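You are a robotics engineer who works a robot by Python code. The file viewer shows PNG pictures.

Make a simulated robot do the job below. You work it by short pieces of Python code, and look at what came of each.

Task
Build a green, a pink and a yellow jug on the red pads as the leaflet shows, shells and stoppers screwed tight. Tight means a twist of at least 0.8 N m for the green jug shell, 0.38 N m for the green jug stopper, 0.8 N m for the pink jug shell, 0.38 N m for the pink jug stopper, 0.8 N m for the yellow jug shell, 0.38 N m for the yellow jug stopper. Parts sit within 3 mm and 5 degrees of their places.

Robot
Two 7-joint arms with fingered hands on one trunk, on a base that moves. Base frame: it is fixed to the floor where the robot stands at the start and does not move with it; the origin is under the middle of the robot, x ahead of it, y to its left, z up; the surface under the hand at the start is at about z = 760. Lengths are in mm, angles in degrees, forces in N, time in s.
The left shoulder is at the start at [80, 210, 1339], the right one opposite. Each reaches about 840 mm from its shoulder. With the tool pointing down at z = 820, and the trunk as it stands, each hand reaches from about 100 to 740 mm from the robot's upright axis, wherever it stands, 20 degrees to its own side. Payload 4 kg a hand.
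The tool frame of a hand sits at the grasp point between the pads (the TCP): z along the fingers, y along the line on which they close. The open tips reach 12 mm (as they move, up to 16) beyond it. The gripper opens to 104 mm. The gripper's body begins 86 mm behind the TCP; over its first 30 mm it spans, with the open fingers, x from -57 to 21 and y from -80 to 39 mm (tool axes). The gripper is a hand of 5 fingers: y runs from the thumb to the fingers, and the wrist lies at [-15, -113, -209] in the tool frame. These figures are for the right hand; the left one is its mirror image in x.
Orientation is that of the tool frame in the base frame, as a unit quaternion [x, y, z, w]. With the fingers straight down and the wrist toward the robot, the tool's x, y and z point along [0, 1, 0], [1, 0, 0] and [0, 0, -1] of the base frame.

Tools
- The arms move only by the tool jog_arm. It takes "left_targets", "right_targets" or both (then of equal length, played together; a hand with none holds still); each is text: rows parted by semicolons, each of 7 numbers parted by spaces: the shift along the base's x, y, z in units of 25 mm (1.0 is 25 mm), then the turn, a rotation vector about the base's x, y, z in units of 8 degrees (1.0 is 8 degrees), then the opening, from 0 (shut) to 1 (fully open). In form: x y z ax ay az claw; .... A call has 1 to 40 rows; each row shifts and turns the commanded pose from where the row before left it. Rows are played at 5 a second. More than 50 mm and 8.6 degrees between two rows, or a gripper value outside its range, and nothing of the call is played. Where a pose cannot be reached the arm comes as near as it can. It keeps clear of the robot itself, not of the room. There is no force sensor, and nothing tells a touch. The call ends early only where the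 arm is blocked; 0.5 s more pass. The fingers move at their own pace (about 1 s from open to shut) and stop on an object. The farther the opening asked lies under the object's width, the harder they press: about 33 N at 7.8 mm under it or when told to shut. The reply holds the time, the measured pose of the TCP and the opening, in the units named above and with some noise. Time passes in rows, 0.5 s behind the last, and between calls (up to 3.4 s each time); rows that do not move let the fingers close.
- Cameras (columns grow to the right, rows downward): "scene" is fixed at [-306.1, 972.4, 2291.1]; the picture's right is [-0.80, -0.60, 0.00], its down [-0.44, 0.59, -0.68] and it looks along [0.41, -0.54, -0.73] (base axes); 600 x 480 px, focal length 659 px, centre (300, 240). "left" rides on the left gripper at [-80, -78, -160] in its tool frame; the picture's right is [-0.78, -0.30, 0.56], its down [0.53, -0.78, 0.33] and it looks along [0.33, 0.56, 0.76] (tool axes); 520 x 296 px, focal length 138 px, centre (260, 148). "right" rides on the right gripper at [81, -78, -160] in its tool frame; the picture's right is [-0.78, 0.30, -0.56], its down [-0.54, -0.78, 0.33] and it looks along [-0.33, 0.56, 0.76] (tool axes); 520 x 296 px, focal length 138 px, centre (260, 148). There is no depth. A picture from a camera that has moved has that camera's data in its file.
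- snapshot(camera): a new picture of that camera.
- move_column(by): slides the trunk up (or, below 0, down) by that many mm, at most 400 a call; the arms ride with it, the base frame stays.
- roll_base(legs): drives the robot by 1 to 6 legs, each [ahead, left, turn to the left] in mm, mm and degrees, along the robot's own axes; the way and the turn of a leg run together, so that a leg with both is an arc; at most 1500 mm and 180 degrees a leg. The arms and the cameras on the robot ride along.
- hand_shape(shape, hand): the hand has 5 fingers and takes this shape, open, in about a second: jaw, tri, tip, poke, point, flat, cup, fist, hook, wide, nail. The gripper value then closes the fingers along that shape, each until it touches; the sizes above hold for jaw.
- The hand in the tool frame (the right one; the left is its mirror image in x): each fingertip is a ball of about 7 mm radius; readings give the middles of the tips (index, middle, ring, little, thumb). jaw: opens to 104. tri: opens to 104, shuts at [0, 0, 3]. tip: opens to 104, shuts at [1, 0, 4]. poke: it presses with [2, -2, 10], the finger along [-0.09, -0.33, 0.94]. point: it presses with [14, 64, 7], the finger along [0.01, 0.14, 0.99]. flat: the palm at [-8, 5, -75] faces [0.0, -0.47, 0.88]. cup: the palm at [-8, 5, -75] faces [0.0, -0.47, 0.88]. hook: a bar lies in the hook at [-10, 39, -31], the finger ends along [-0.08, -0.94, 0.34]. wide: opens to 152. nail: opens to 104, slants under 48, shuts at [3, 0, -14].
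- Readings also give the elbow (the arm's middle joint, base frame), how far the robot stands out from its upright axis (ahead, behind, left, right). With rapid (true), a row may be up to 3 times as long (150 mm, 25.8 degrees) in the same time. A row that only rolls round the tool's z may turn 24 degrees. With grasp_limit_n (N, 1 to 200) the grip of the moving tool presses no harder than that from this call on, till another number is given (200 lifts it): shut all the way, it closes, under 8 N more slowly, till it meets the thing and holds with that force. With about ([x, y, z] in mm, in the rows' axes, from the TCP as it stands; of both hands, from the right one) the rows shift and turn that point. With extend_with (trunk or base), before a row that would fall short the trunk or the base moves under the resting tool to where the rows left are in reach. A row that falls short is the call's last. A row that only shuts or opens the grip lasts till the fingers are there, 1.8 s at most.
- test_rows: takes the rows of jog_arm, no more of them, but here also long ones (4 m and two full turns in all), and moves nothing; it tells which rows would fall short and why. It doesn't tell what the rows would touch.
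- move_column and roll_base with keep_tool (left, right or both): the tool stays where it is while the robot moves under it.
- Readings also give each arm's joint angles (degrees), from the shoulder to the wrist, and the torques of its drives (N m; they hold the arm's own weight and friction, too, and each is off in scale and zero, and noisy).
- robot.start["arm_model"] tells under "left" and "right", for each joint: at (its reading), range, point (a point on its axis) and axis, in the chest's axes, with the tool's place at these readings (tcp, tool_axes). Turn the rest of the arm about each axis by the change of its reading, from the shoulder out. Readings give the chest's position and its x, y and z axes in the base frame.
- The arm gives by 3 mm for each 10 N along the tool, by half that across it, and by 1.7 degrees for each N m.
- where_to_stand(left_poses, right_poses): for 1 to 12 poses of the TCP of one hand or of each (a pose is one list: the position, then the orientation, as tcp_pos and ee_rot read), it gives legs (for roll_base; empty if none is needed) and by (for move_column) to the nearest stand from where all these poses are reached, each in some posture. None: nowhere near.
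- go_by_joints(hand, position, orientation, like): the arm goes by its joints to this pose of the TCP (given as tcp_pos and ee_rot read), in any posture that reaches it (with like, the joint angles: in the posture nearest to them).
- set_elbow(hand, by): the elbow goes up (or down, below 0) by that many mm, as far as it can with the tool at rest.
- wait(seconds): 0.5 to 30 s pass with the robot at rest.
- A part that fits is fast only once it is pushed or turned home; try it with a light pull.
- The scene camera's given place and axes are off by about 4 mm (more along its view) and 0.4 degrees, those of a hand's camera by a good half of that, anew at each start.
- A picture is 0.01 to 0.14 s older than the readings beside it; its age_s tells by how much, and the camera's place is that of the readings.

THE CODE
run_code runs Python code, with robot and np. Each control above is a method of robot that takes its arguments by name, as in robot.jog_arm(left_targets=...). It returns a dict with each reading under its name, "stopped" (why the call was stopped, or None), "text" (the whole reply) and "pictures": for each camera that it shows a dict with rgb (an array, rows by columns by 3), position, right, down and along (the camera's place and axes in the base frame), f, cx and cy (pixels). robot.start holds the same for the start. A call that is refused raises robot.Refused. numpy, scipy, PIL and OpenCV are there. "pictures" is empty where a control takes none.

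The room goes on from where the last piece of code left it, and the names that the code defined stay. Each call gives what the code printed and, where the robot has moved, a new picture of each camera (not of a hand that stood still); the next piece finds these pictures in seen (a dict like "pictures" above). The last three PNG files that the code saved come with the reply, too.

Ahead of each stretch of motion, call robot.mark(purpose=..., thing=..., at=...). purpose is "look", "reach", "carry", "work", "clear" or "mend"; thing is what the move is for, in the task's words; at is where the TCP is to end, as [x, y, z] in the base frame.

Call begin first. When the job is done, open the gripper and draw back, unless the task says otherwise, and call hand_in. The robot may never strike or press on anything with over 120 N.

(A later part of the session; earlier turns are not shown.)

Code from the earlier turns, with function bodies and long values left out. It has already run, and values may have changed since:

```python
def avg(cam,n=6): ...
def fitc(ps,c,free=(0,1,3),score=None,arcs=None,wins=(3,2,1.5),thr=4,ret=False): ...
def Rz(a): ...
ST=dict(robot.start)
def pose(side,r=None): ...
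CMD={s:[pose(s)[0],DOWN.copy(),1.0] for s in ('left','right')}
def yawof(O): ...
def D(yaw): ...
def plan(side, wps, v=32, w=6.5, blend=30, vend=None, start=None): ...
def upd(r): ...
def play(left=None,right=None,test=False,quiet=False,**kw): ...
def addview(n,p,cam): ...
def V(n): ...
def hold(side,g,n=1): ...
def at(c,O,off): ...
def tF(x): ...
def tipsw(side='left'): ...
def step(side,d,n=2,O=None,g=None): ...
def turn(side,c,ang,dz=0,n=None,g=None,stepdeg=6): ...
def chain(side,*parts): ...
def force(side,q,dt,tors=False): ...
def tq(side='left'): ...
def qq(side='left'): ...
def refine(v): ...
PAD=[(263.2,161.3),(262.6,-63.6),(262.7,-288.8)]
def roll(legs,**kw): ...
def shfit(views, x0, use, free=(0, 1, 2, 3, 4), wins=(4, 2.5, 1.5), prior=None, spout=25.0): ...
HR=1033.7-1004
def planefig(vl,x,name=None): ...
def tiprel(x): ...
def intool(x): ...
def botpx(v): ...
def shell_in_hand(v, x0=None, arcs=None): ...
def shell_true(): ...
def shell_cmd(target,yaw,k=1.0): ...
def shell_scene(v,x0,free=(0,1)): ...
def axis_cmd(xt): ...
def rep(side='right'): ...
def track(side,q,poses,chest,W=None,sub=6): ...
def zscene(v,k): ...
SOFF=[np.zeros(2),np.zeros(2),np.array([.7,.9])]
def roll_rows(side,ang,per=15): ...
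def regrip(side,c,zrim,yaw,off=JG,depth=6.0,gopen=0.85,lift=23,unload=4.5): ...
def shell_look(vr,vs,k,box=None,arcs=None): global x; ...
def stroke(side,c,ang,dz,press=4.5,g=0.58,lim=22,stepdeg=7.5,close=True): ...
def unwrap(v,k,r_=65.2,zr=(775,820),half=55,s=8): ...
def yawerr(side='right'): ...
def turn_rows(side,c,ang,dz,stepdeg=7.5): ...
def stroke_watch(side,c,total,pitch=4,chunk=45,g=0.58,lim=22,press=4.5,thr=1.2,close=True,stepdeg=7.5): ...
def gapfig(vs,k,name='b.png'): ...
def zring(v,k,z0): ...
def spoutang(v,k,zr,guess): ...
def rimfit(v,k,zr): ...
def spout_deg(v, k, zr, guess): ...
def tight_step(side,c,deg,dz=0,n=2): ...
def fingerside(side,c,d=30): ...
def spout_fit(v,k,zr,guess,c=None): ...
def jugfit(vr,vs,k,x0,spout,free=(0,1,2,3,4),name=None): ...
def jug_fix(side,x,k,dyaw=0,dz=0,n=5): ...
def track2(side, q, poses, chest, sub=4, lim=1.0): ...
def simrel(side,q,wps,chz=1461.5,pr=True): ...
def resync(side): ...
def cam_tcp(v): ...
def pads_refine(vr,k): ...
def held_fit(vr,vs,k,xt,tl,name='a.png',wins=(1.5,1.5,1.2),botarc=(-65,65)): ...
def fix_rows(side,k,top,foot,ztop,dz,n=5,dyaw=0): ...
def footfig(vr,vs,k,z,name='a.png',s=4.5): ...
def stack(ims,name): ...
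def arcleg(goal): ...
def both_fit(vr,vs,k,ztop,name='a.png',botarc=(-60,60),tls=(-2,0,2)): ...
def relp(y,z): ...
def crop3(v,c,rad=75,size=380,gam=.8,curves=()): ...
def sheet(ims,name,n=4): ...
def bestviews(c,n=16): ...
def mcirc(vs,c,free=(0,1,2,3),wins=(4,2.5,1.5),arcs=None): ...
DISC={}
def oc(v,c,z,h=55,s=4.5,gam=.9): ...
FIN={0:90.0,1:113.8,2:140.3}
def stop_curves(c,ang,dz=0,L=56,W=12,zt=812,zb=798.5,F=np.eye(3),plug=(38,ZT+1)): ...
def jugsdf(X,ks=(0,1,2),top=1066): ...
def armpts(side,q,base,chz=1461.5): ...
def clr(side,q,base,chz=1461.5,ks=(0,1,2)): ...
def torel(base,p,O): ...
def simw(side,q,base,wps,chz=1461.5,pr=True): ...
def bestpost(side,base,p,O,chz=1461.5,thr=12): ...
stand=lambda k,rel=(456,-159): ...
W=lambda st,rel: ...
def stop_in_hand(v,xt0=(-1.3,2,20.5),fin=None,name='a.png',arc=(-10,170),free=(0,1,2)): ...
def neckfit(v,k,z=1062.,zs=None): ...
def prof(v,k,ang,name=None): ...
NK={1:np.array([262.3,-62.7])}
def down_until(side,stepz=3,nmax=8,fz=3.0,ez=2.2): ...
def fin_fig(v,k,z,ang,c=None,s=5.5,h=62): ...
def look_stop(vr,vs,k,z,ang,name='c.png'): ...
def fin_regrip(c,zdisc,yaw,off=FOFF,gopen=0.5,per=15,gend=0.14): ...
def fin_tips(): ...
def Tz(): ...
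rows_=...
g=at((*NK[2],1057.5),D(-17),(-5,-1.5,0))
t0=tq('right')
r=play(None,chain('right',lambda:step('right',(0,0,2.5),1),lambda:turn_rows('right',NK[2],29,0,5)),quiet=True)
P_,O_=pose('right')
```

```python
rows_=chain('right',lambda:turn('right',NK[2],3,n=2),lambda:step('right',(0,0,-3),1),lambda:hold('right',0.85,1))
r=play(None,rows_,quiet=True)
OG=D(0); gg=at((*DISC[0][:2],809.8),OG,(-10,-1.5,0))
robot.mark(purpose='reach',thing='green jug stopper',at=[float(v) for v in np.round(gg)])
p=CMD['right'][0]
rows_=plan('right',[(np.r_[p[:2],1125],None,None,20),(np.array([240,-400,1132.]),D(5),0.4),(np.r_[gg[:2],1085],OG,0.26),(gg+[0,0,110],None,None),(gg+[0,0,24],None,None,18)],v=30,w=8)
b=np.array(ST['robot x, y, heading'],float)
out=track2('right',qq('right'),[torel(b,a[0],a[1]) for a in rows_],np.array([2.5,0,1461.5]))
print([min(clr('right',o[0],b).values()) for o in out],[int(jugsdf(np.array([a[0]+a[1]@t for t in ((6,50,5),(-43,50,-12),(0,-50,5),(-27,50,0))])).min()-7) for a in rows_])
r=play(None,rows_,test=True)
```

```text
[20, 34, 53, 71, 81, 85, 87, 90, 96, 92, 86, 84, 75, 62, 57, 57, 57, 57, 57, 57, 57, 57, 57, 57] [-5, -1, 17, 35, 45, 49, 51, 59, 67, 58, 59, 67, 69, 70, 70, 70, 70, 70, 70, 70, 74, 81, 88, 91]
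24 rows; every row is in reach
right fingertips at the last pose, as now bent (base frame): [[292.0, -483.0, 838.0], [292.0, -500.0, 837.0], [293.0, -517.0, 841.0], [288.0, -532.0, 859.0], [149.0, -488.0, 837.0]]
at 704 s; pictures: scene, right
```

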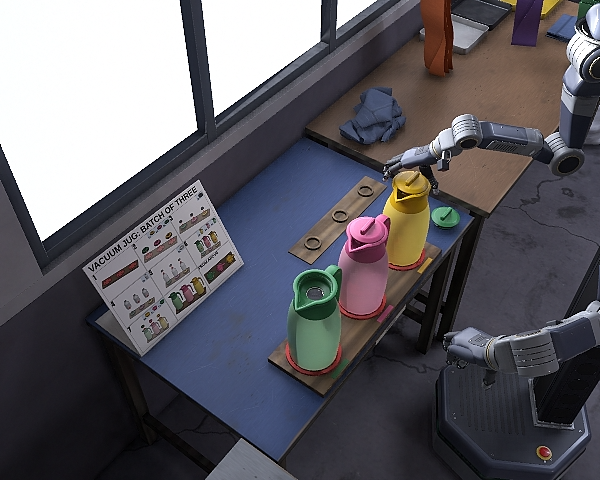

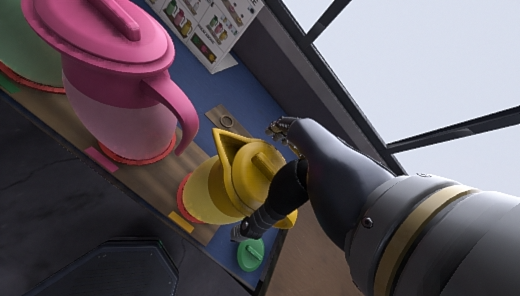

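```python
addview('R103',avg('right',6),'right'); addview('S96',avg('scene',8),'scene')
print(zring('S96',2,790))
x=jugfit('R103','S96',2,np.r_[PAD[2],1062-HR,0,0],90)
sheet([spout_fit('R103',2,1058,90),spout_fit('S96',2,1058,90,np.array(PAD[2])+SOFF[2])],'b.png',2)
top=x[:3]+tF(x)@[0,0,HR]
if np.linalg.norm(top[:2]-PAD[2])<5:
    r=play(None,rows_); print(r['stopped'],'out of reach' in r['text'],ST['right_fingertips'])
    addview('R104',avg('right',6),'right')
    c,info=mcirc(['R104'],DISC[0],free=(0,1),wins=(3,2,1.5)); print(c,info)
    print(clr('right',qq('right'),np.array(ST['robot x, y, heading'])), np.round(tipsw('right'),1))
    sheet([crop3('R104',DISC[0][:3],size=700,curves=stop_curves(c,FIN[0]))],'a.png',1)
```

```text
790.1
R103 S96 top [  -1.5    1.8 1063.7] foot [  1.2  -0.7 791.3] tilt [-0.5 -0.6] (75, 0.63)
t 709.5 stopped: None
right tcp [ 220.9 -489.   833.8] yaw -0.3 err [-1.2  0.1  0. ] rot err [ 0.3  0.  -0.3] grip 39.2 
   q [8.7, -20.3, 7.8, 77.5, -16.8, -22.2, 29.1] elbow [-150.4, -568.2, 1190.7] 
   tq [0.72, 0.55, -0.47, 4.87, -0.2, 0.86, 0.2]
chest [-209.0, -378.7, 1461.8] base [-208.9, -380.8, 30.2]
None False [[6.2, 26.8, 4.2], [-11.6, 26.2, 3.9], [-27.4, 28.1, 0.5], [-42.4, 29.2, -12.6], [0.1, -28.2, 3.6]]
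[ 222.1 -498.8  790.    45.6] (48, 0.86)
{'upper': 391, 'elbow': 388, 'fore': 127, 'wrist': 74, 'cam': 74, 'palm': 60} [[ 247.7 -482.9  829.6]
 [ 247.  -500.7  829.8]
 [ 248.8 -516.6  833.1]
 [ 249.9 -531.6  846.2]
 [ 192.7 -488.7  830.2]]
at 709 s; pictures: scene, right, b.png, a.png
```

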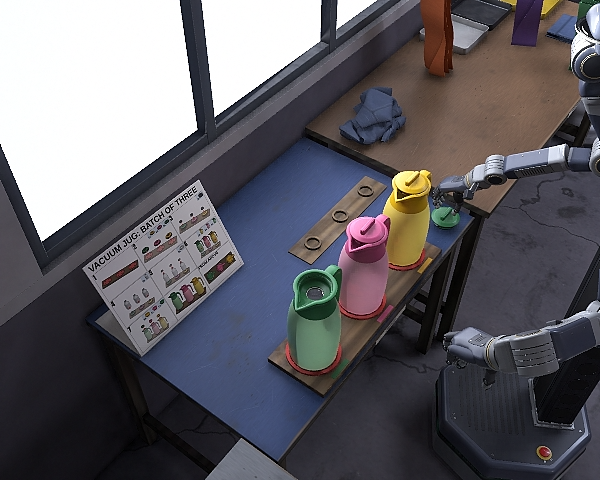

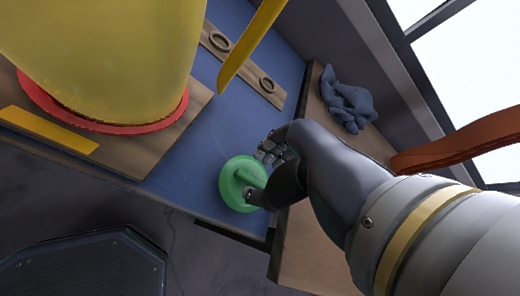

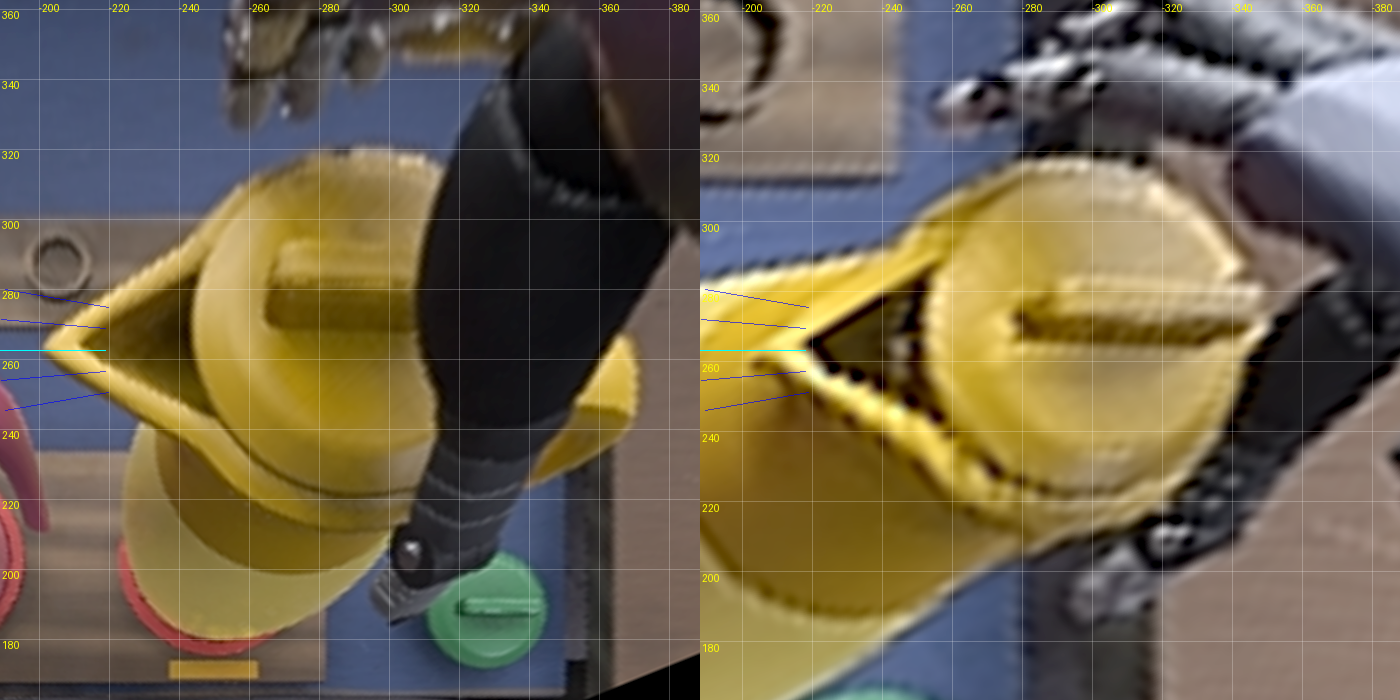

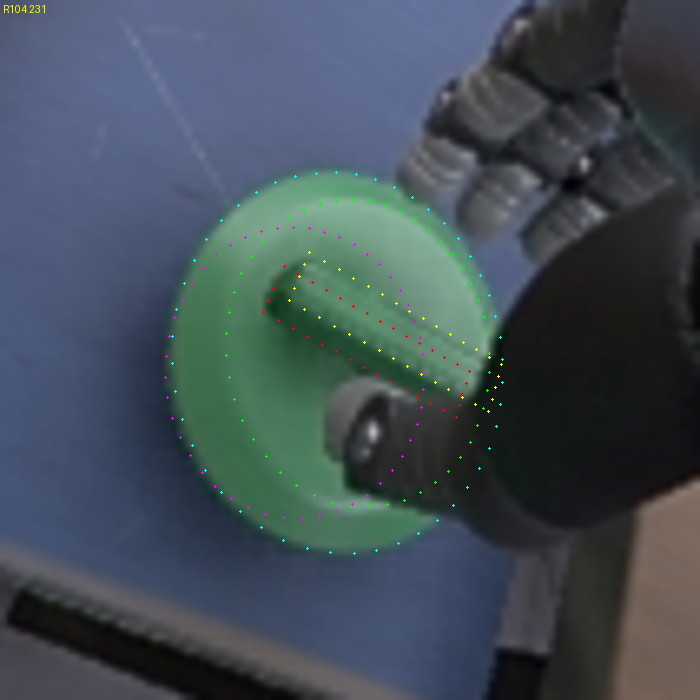

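```python
CMD['right'][0]=CMD['right'][0]+np.array([-1.0,0.1,0])
gg=at((221.6,-498.9,809.9),OG,(-10,-1.2,0))
r=play(None,step('right',gg-CMD['right'][0],3,g=0.2)); print(np.round(tipsw('right'),1))
if abs(pose('right')[0][2]-810)<1.8:
    r=play(None,hold('right',0.0,1),grasp_limit_n=22); print(ST['right_fingertips'])
    f=np.array(ST['right_fingertips']); gap=f[:2,1].mean()-f[4,1]; print('gap',gap)
    if 19<gap<28:
        robot.mark(purpose='carry',thing='green jug stopper',at=[262,173,1091])
        r=play(None,plan('right',[(CMD['right'][0]+[0,0,40],None,None,12)])); print(ST['right_fingertips'])
addview('R105',avg('right',6),'right')
x,xt=stop_in_hand('R105',xt0=(-10,-1.5,20),arc=(25,215),free=(0,1,2,3,4),fin=84,name=None)
x,xt=stop_in_hand('R105',xt0=(-10,-1.5,20),arc=(25,215),free=(0,1,2),fin=84); print(fin_tips())
```

```text
t 711.0 stopped: None
right tcp [ 223.7 -489.8  809.5] yaw -0.3 err [ 0.9 -0.9 -0.4] rot err [ 0.2 -0.1 -0.3] grip 29.0 
   q [10.8, -17.4, 6.9, 70.5, -19.8, -17.9, 30.9] elbow [-137.1, -554.2, 1182.8] 
   tq [-0.15, 1.39, -0.4, 4.17, -0.03, 0.68, 0.11]
chest [-209.1, -378.7, 1461.9] base [-208.9, -380.8, 30.2]
[[ 245.4 -483.3  805.9]
 [ 246.6 -500.6  805.5]
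 [ 246.6 -517.2  809.6]
 [ 248.4 -532.6  821.6]
 [ 200.5 -490.8  806.6]]
t 711.7 stopped: None
right tcp [ 224.1 -489.7  809.8] yaw -0.3 err [ 1.3 -0.8 -0.1] rot err [ 0.2 -0.1 -0.3] grip 12.6 
   q [10.8, -17.4, 6.9, 70.6, -19.8, -17.9, 30.9] elbow [-137.1, -554.2, 1182.8] 
   tq [0.29, 0.68, -0.54, 4.11, -0.1, 0.67, 0.11]
chest [-209.0, -378.7, 1461.9] base [-208.8, -380.8, 30.2]
[[6.4, 13.0, 4.8], [-11.7, 12.8, 3.6], [-26.9, 15.1, 0.3], [-43.1, 15.6, -11.3], [0.3, -15.7, 3.1]]
gap 28.6
R105 [ 222.1 -499.6  787.7   -1.2   -2.4] (38, 0.51) in tool [-10.   -1.9  22.1]
R105 [ 221.9 -499.2  787.8    0.     0. ] (38, 0.6) in tool [-9.6 -2.2 22. ]
93.150981949526
at 712 s; pictures: scene, right, a.png
```

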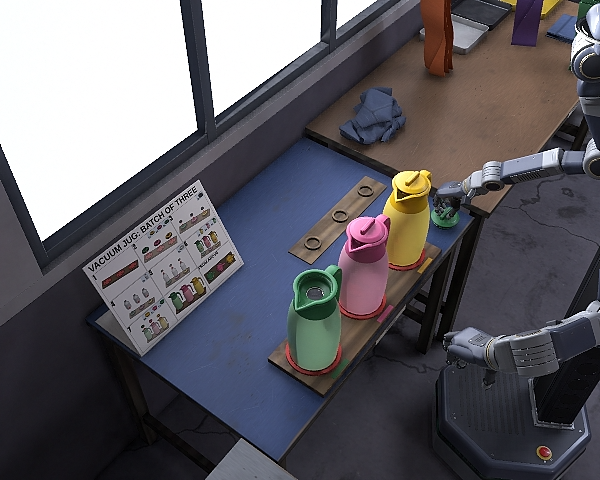

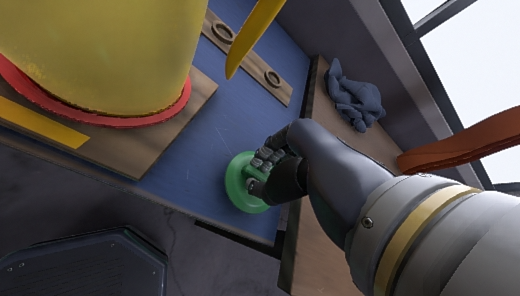

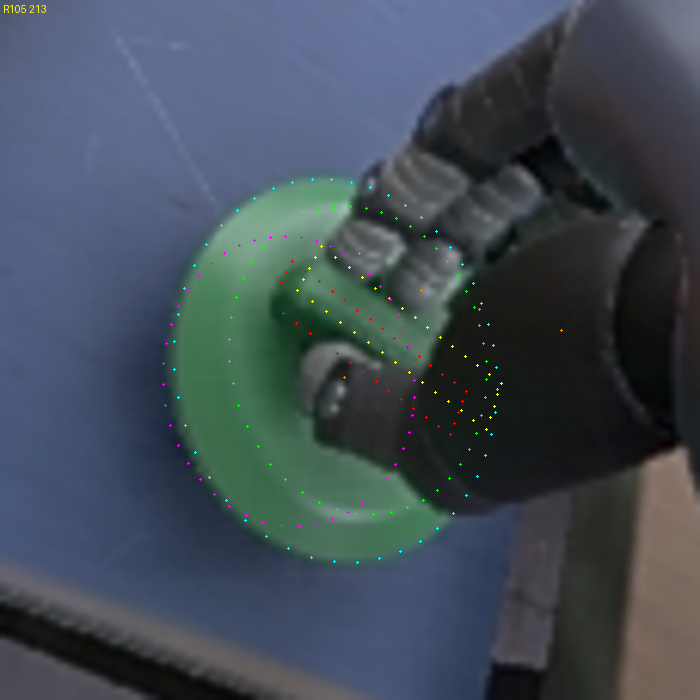

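```python
r=upd(robot.wait(seconds=0.5)); print(ST['right_fingertips'],ST['right_grip_width'])
f=np.array(ST['right_fingertips']); gap=f[:2,1].mean()-f[4,1]; print('gap',gap)
if 19<gap<26.5:
    robot.mark(purpose='carry',thing='green jug stopper',at=[262,173,1091])
    r=play(None,plan('right',[(CMD['right'][0]+[0,0,40],None,None,12)])); print(ST['right_fingertips'])
addview('R106',avg('right',6),'right')
x,xt=stop_in_hand('R106',xt0=(-10,-1.5,20),arc=(25,215),free=(0,1,2,3,4),fin=84,name=None)
x,xt=stop_in_hand('R106',xt0=(-10,-1.5,20),arc=(25,215),free=(0,1,2),fin=fin_tips()); print(fin_tips())
```

```text
[[6.8, 8.6, 3.7], [-11.3, 8.6, 4.8], [-28.6, 7.5, 1.6], [-42.9, 5.9, -11.8], [1.2, -14.6, 3.0]] 7.5
gap 23.2
t 713.8 stopped: None
right tcp [ 222.6 -489.   847.3] yaw -0.3 err [-0.2 -0.1 -2.6] rot err [ 0.2 -0.1 -0.3] grip 4.2 
   q [8.0, -21.5, 8.2, 81.4, -15.1, -24.9, 27.8] elbow [-158.4, -566.9, 1191.7] 
   tq [0.19, 1.18, -0.38, 4.9, -0.11, 0.87, 0.15]
chest [-209.1, -378.8, 1461.8] base [-208.9, -380.8, 30.2]
[[6.8, 10.9, 4.9], [-10.2, 8.8, 3.4], [-27.6, 5.9, 1.3], [-42.6, 5.0, -11.4], [1.5, -14.4, 2.2]]
R106 [ 220.7 -499.3  830.2   -3.     0.4] (38, 0.83) in tool [-10.4  -1.9  17.1]
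R106 [ 220.6 -499.3  829.1    0.     0. ] (38, 0.83) in tool [-10.4  -2.   18.2]
81.40101592571027
at 714 s; pictures: scene, right, a.png
```

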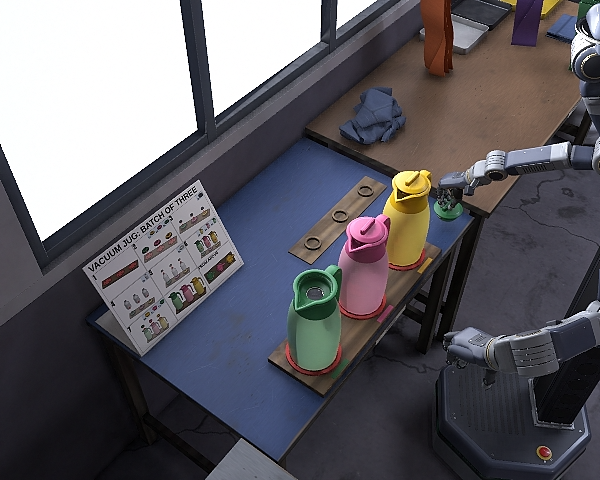

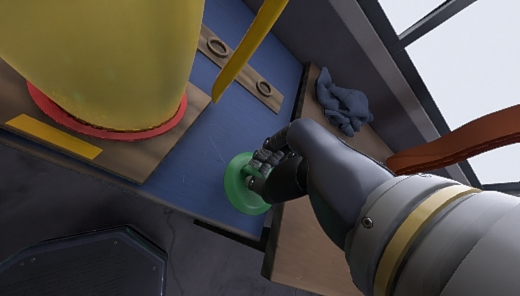

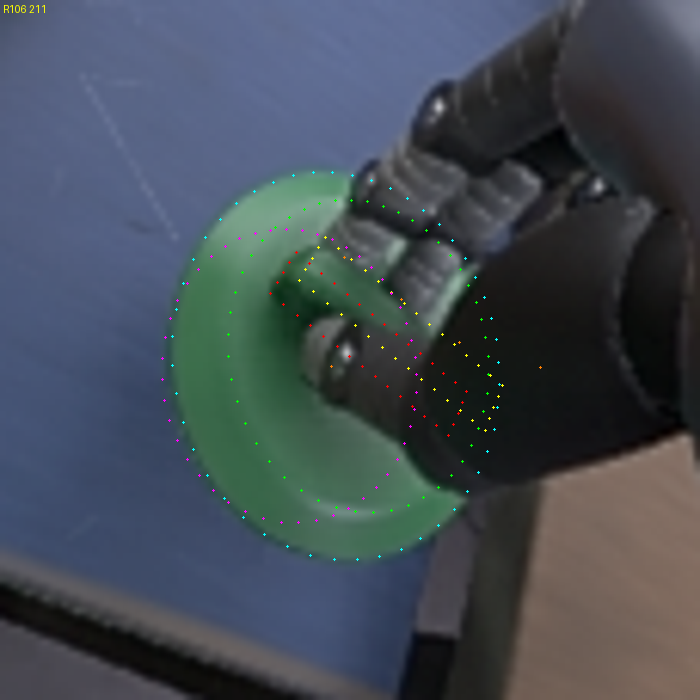

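```python
XS=np.array([-10.4,-2.2,19.6]); NK[0]=np.array([262.2,162.4])
b=np.array(ST['robot x, y, heading'],float); p=CMD['right'][0]
pc=at(W(b,(456,-159,1139)),D(10),XS)
rows_=plan('right',[(np.r_[p[:2],1110],None,None),(np.array([236,-420,1158.]),D(4),None),(pc,D(10),None,24)],v=28,w=6.5)
r=play(None,rows_); print(r['stopped'],'out of reach' in r['text'],ST['right_fingertips'])
f=np.array(ST['right_fingertips']); gap=f[:2,1].mean()-f[4,1]
if not r['stopped'] and gap>20 and pose('right')[0][2]>1152:
    P_,O_=pose('right'); s=(P_+O_@XS)[:2]; b=np.array(ST['robot x, y, heading'],float)
    r=roll([arcleg((*(b[:2]+NK[0]-s),b[2]))]); print(ST['right_fingertips'])
addview('R107',avg('right',6),'right'); addview('S97',avg('scene',8),'scene')
x,xt=stop_in_hand('R107',xt0=XS,arc=(25,200),free=(0,1),fin=83)
print('rim',fitc(V('R107'),(*PAD[0],1062,53),free=(0,1),arcs=[(135,235)],wins=(4,2.5,1.3)))
```

```text
t 718.5 stopped: None
right tcp [ 265.2 -276.  1156.8] yaw 9.4 err [-0.4  2.2 -1.8] rot err [ 0.3 -0.4 -0.6] grip 3.9 
   q [-14.2, 14.5, -3.8, 113.3, -21.5, -96.6, 30.6] elbow [5.9, -483.5, 1168.1] 
   tq [0.45, 7.24, -0.81, 3.67, -0.33, 0.89, 0.22]
chest [-208.5, -378.0, 1462.1] base [-208.9, -380.8, 30.2]
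None False [[2.9, 10.1, 4.0], [-11.0, 9.5, 3.5], [-28.9, 5.4, -0.7], [-42.6, 5.0, -11.4], [-2.1, -13.7, 2.7]]
t 721.3 stopped: None
left tcp [-146.4  644.  1149.9] yaw -19.7 err [ 1.2 -5.  -0.1] rot err [-0.1 -0.1  0. ] grip 77.3 
   q [85.6, 40.1, -39.3, 83.0, 66.3, -110.0, -76.7] elbow [-337.3, 443.6, 1224.2] 
   tq [0.19, 9.18, 3.46, 2.72, 0.92, 0.46, -0.18]
right tcp [ 264.5  164.5 1158.3] yaw 9.2 err [ 2.1 -7.1 -0.3] rot err [ 0.5 -0.5 -1. ] grip 4.3 
   q [-14.1, 14.4, -3.7, 113.4, -21.4, -96.4, 30.5] elbow [5.3, -37.3, 1168.4] 
   tq [-0.28, 7.15, -1.18, 3.86, -0.46, 0.79, 0.19]
chest [-211.0, 64.2, 1462.6] base [-211.7, 67.4, 30.4]
[[8.5, 10.0, 4.7], [-11.0, 9.5, 3.5], [-26.2, 7.1, -0.2], [-42.6, 5.0, -11.4], [1.2, -14.0, 3.2]]
R107 [ 262.8  154.4 1138.6    0.     0. ] (35, 0.68) in tool [-9.8 -3.5 19.6]
rim (array([ 262.2,  162. , 1062. ,   53. ]), (70, 0.18))
at 721 s; pictures: scene, right, left, a.png
```

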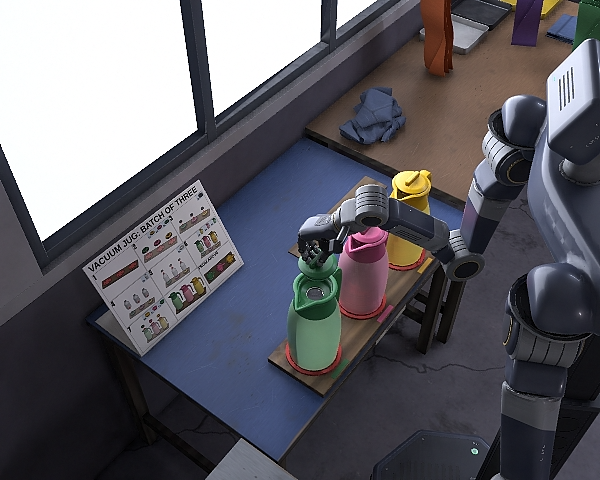

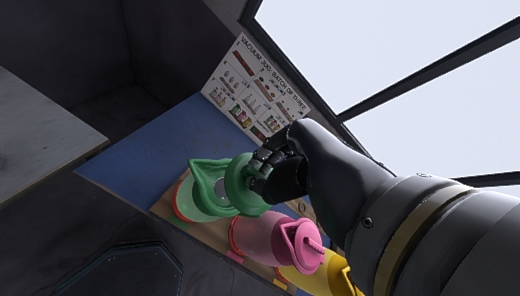

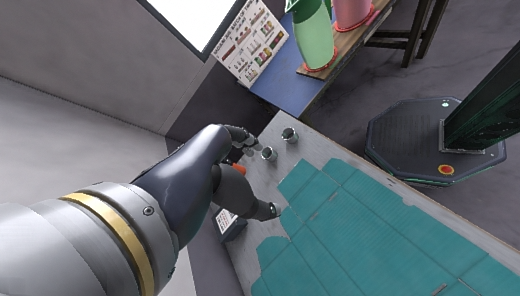

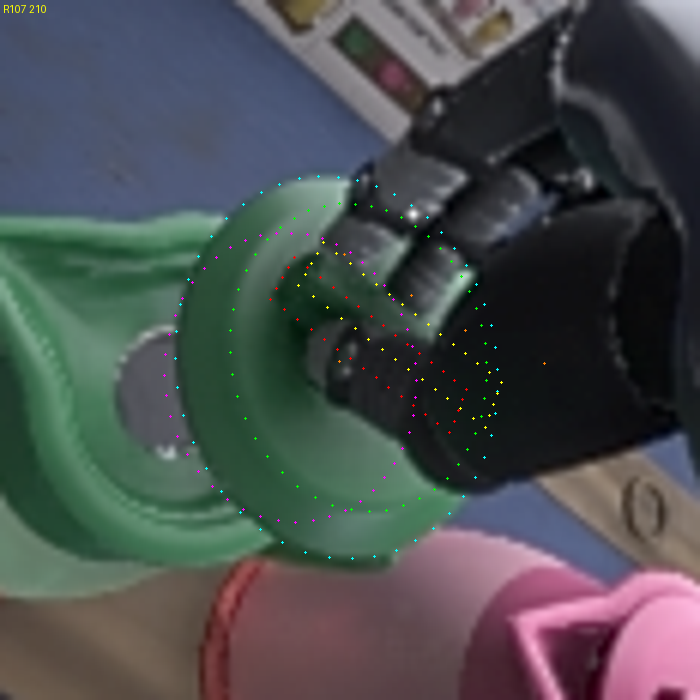

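```python
CMD['right'][0]=CMD['right'][0]+np.array([2.0,-6.8,-0.5]); CMD['right'][1]=Rz(-0.8)@CMD['right'][1]
XS=np.array([-10.1,-2.7,19.6]); NK[0]=np.array([262.2,162.2])
pc=at((*NK[0],1110),D(9.5),XS)
r=play(None,plan('right',[(pc,D(9.5),None,12),(np.r_[pc[:2],1098],None,None,9)])); t0=tq('right'); e0=pose('right')[0]-CMD['right'][0]
addview('R108',avg('right',6),'right')
x,xt=stop_in_hand('R108',xt0=XS,arc=(25,200),free=(0,1),fin=83)
print('rim',fitc(V('R108'),(*PAD[0],1062,53),free=(0,1),arcs=[(135,225)],wins=(2.5,1.3)),fin_tips())
```

```text
t 723.9 stopped: None
right tcp [ 262.8  174.7 1098.3] yaw 9.3 err [-0.4  2.1  0.3] rot err [ 0.3 -0.4 -0.2] grip 4.2 
   q [-14.6, 7.8, -4.2, 107.2, -22.2, -84.9, 35.9] elbow [-21.1, -62.4, 1161.0] 
   tq [0.02, 5.89, -0.67, 4.55, -0.51, 0.8, 0.14]
chest [-209.4, 68.0, 1462.2] base [-211.7, 67.6, 30.4]
R108 [ 260.6  164.  1078.6    0.     0. ] (33, 0.72) in tool [-10.3  -4.1  19.6]
rim (array([ 261.6,  163.4, 1062. ,   53. ]), (69, 0.26)) 94.70627080070332
at 724 s; pictures: scene, right, left, a.png
```

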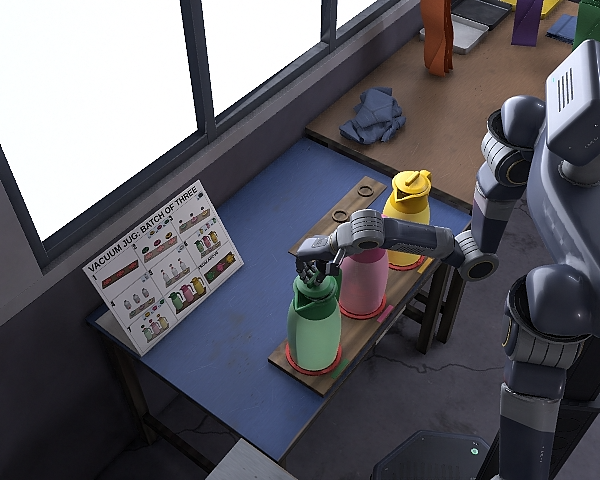

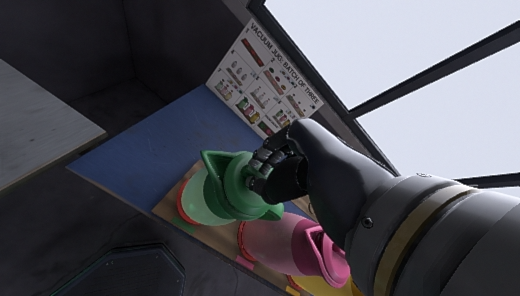

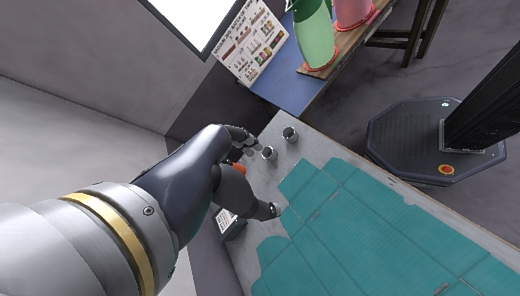

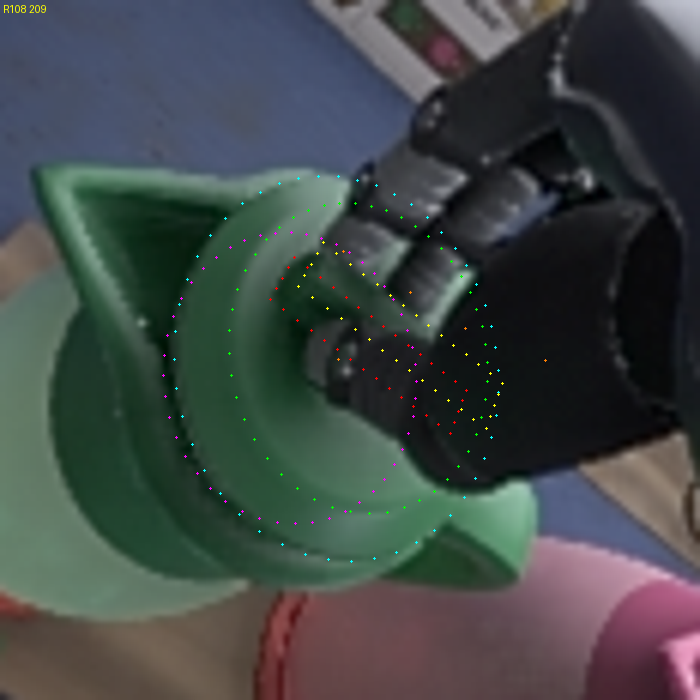

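```python
CMD['right'][0]=CMD['right'][0]+np.array([-0.3,1.2,0]); NK[0]=np.array([262.0,162.7])
r=play(None,step('right',(0.7,-0.7,-10.3),3)); rep('right')
P_,O_=pose('right')
if 1087.5<P_[2]<1093:
    robot.mark(purpose='work',thing='green jug stopper',at=[263,173,1084])
    r=stroke('right',NK[0],-59.5,-0.6,close=False,lim=22); print(fin_tips())
addview('R109',avg('right',6),'right'); addview('S98',avg('scene',8),'scene')
look_stop('R109','S98',0,1070.2,36)
```

```text
t 725.0 stopped: None
right tcp [ 263.3  172.9 1091.3] yaw 9.2 err [-0.3 -0.2  3.6] rot err [ 0.5 -0.6 -0.3] grip 2.7 
   q [-14.5, 7.0, -4.1, 106.3, -22.4, -82.9, 36.6] elbow [-21.7, -65.3, 1160.6] 
   tq [-0.5, 4.24, -1.47, 2.01, 0.25, 0.27, 0.15]
chest [-211.5, 67.8, 1461.5] base [-211.7, 67.5, 30.4]
F,Tz [-0.5 -1.9  6.7  0. ] yaw err -0.33 tips [[9.6, 8.7, 5.8], [-10.9, 8.3, 3.6], [-28.2, 5.9, 0.1], [-42.6, 5.0, -11.4], [1.5, -13.6, 3.1]] ["right joints allow a turn about the tool's z of: [170.0, -240.0]"]
t 727.3 stopped: None
right tcp [ 272.1  166.2 1090.6] yaw -50.0 err [ 0.3 -0.4  3.5] rot err [-0.4 -0.8 -0. ] grip 4.4 
   q [-24.0, 25.5, -1.6, 83.3, -39.5, -114.0, 90.7] elbow [27.7, 12.1, 1182.1] 
   tq [-0.22, 6.16, -0.83, 2.54, 0.0, 0.16, 0.23]
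chest [-211.6, 67.5, 1462.3] base [-211.7, 67.6, 30.4]
F,Tz [ 1.6 -1.2  3.3  0.2] yaw err -0.01 tips [[5.3, 9.1, 3.8], [-10.5, 8.5, 4.1], [-26.6, 8.9, 0.2], [-42.6, 5.0, -11.4], [0.1, -14.5, 3.2]] ["right joints allow a turn about the tool's z of: [110.0, -290.0]"]
39.62998424633675
at 727 s; pictures: scene, right, c.png
```

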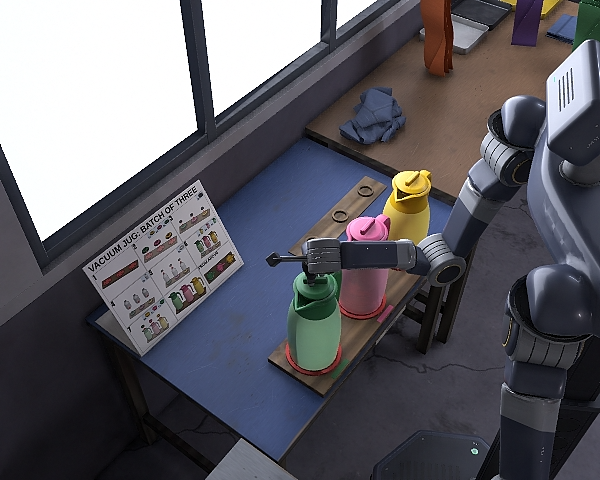

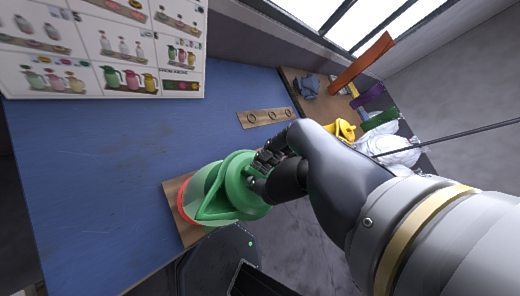

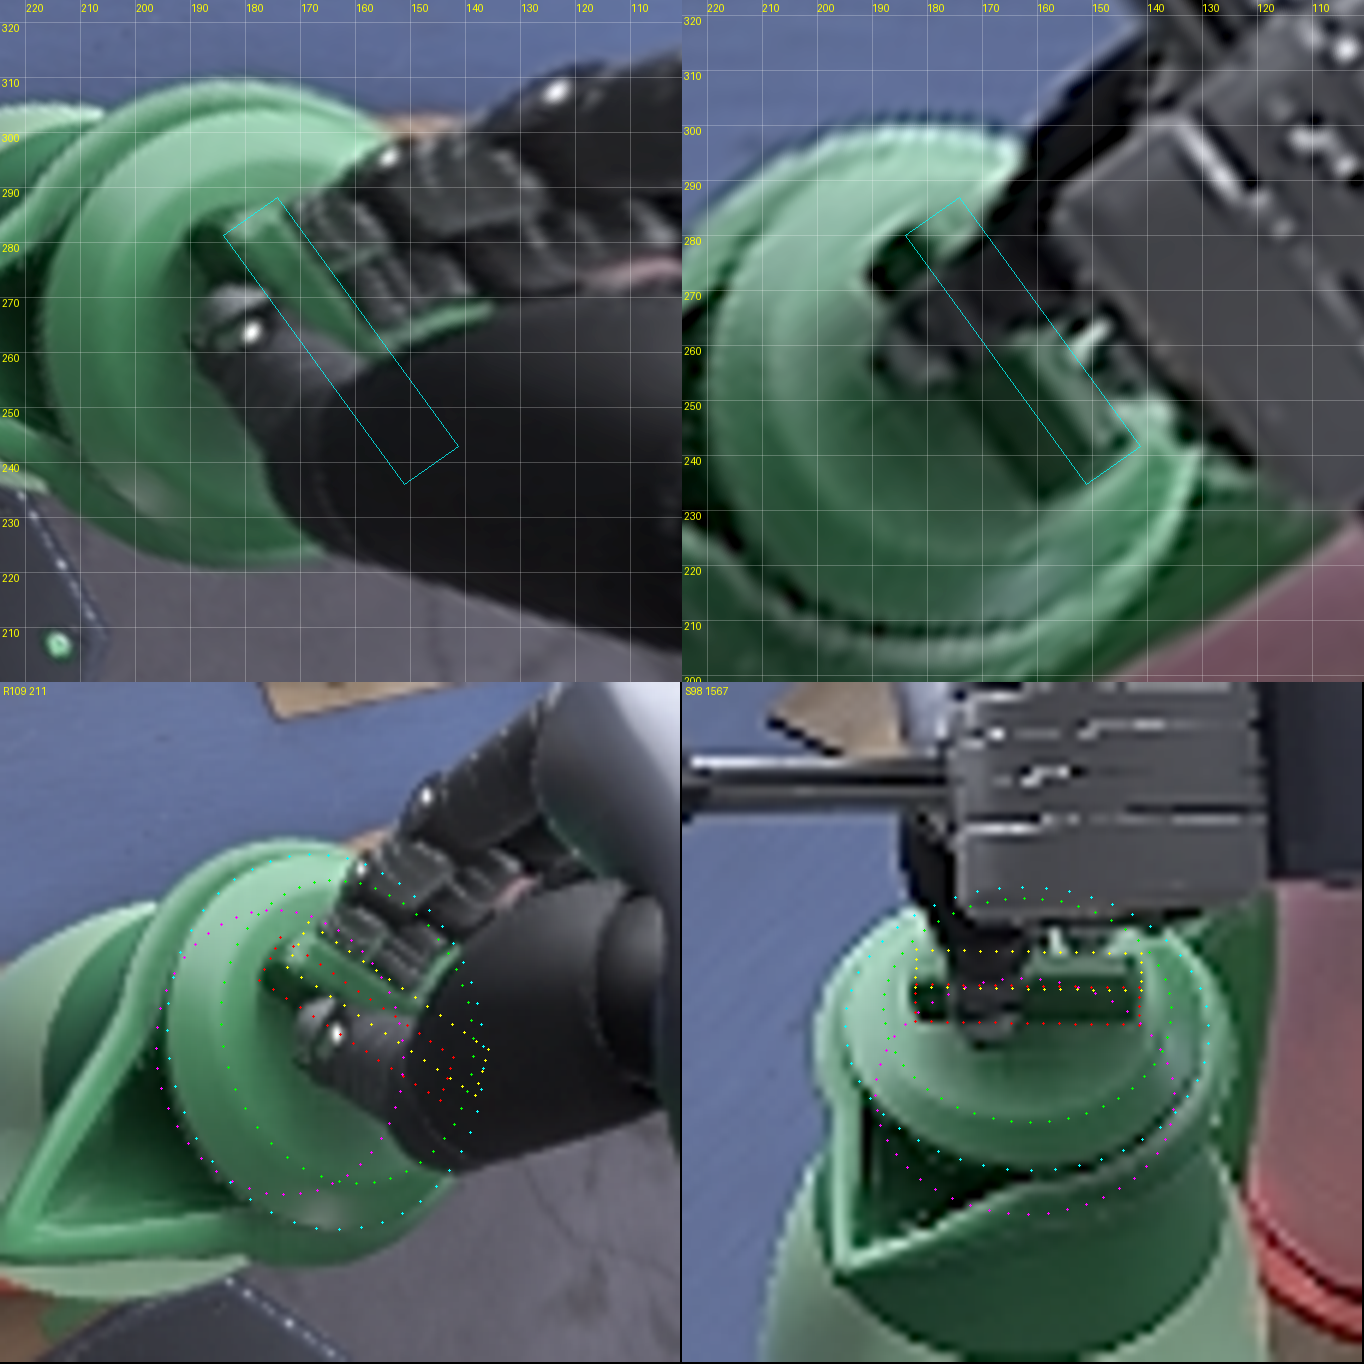

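```python
FOFF=(-10.5,-1.8,0)
r=play(None,fin_regrip(NK[0],1070.9,128,off=FOFF)); t0=tq('right')
if not(r['stopped'] or 'out of reach' in r['text']):
    r=play(None,hold('right',0.0,3),grasp_limit_n=22,quiet=True); print(ST['right_fingertips'])
    r=stroke('right',NK[0],-178,-4.5,close=False,lim=22)
    print(r['stopped'],'out of reach' in r['text'],fin_tips())
addview('R110',avg('right',6),'right'); addview('S99',avg('scene',8),'scene')
look_stop('R110','S99',0,1068.3,39)
```

```text
t 732.0 stopped: None
right tcp [ 253.   159.7 1090. ] yaw 127.9 err [ 0.4  2.  -0.9] rot err [-0.1  0.6 -0.1] grip 24.6 
   q [8.4, 27.9, -0.7, 80.3, 40.0, -113.9, -90.7] elbow [77.4, -30.7, 1189.2] 
   tq [0.0, 9.02, -0.22, 3.73, 0.69, 0.16, 0.2]
chest [-209.2, 67.3, 1461.1] base [-211.7, 67.6, 30.4]
[[5.6, 10.3, 3.4], [-11.1, 8.5, 3.7], [-26.6, 7.1, -0.3], [-42.2, 7.7, -12.0], [1.6, -13.3, 2.6]]
t 739.0 stopped: None
right tcp [ 270.9  170.  1089.7] yaw -50.4 err [-0.3  1.9  3.3] rot err [ 0.2 -1.  -0.4] grip 9.5 
   q [-23.4, 25.6, -2.4, 83.1, -38.8, -114.0, 91.8] elbow [29.0, 14.5, 1184.4] 
   tq [-0.35, 7.35, -0.75, 2.26, 0.32, 0.48, 0.34]
chest [-211.2, 68.1, 1463.2] base [-211.7, 67.6, 30.4]
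F,Tz [-2.   1.3  4.   0.1] yaw err -0.38 tips [[5.8, 9.5, 2.4], [-11.3, 8.2, 4.4], [-26.6, 7.1, -0.3], [-42.2, 7.7, -12.0], [0.5, -13.9, 2.4]] ["right joints allow a turn about the tool's z of: [110.0, -290.0]"]
None False 35.38134403804512
at 739 s; pictures: scene, right, c.png
```

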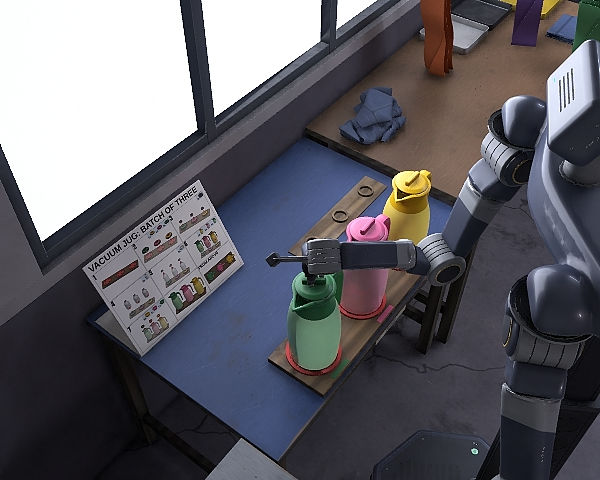

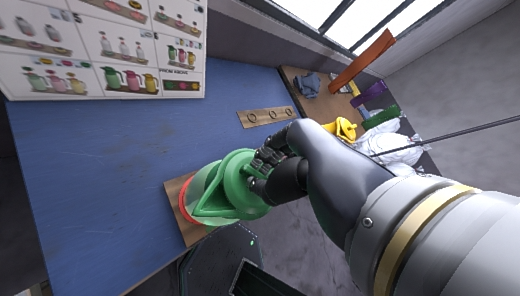

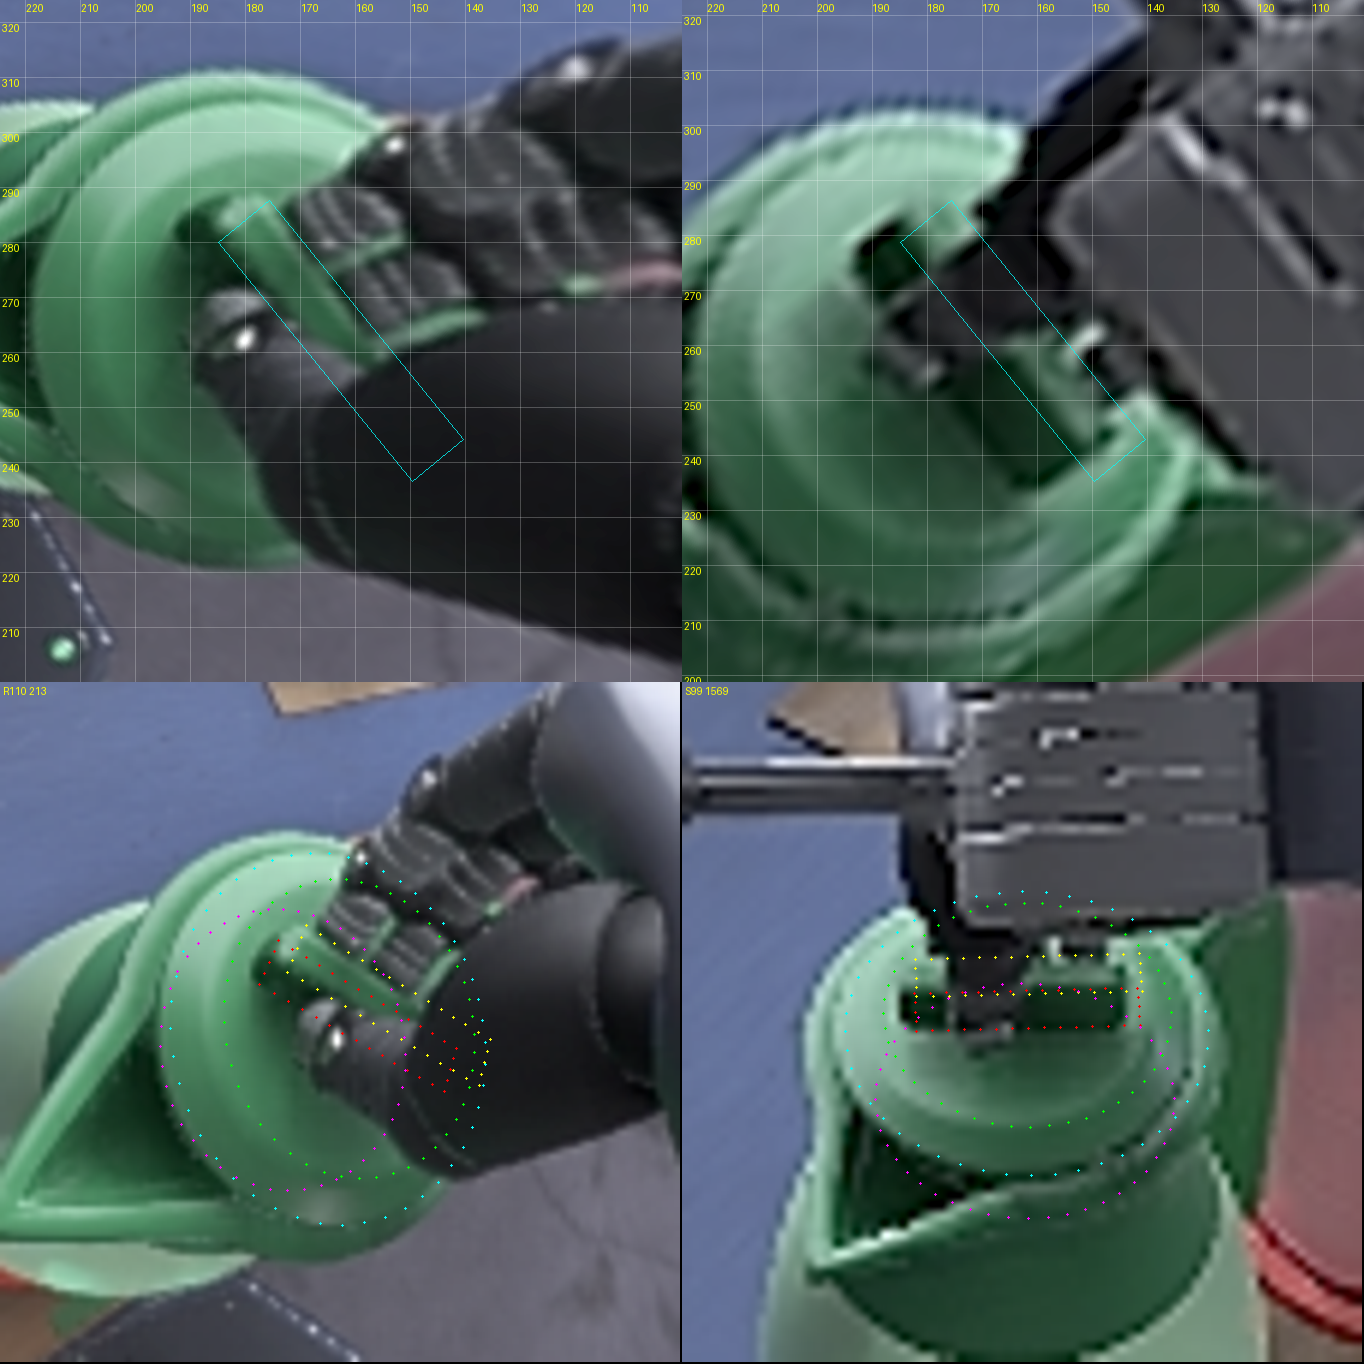

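```python
CMD['right'][0]=CMD['right'][0]+np.array([0,1.5,0])
rows_=chain('right',lambda:step('right',(-1.2,-1.8,0),1),lambda:fin_regrip(NK[0],1068.9,127,off=FOFF))
r=play(None,rows_); t0=tq('right')
r=play(None,hold('right',0.0,3),grasp_limit_n=28,quiet=True); print(ST['right_fingertips'])
r=stroke('right',NK[0],-112,-9.0,close=False,lim=28)
print('fin by tips',fin_tips())
addview('R111',avg('right',6),'right'); addview('S100',avg('scene',8),'scene')
look_stop('R111','S100',0,1067,107)
```

```text
t 743.8 stopped: None
right tcp [ 253.9  157.5 1085.8] yaw 127.0 err [ 1.4 -0.3 -3.1] rot err [ 0.1  0.5 -0. ] grip 29.2 
   q [8.8, 27.2, -0.8, 80.7, 39.8, -113.1, -90.4] elbow [76.2, -32.3, 1188.3] 
   tq [0.26, 9.38, -0.49, 3.85, 1.1, 0.02, 0.15]
chest [-208.8, 68.2, 1462.5] base [-211.7, 67.6, 30.4]
[[8.7, 12.1, 3.9], [-9.9, 12.4, 2.8], [-28.4, 11.6, 0.4], [-42.8, 10.6, -12.0], [1.5, -11.5, 1.3]]
t 748.4 stopped: None
right tcp [ 261.4  174.8 1087.9] yaw 15.1 err [0.4 1.5 8. ] rot err [ 0.8 -0.9  0.1] grip 13.4 
   q [-11.7, 5.4, -5.3, 107.0, -18.7, -79.5, 30.4] elbow [-28.4, -70.0, 1159.5] 
   tq [-0.3, 1.45, -1.22, -1.26, 0.46, -0.13, 0.37]
chest [-213.5, 66.6, 1461.9] base [-211.7, 67.6, 30.4]
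F,Tz [-5.9  0.4 15.8  0.3] yaw err 0.11 tips [[4.9, 10.6, 3.6], [-9.9, 12.4, 2.8], [-27.0, 15.2, 1.1], [-42.8, 10.6, -12.0], [-1.0, -10.8, 1.3]] ["right joints allow a turn about the tool's z of: [170.0, -230.0]"]
fin by tips 113.34335085162958
at 748 s; pictures: scene, right, c.png
```

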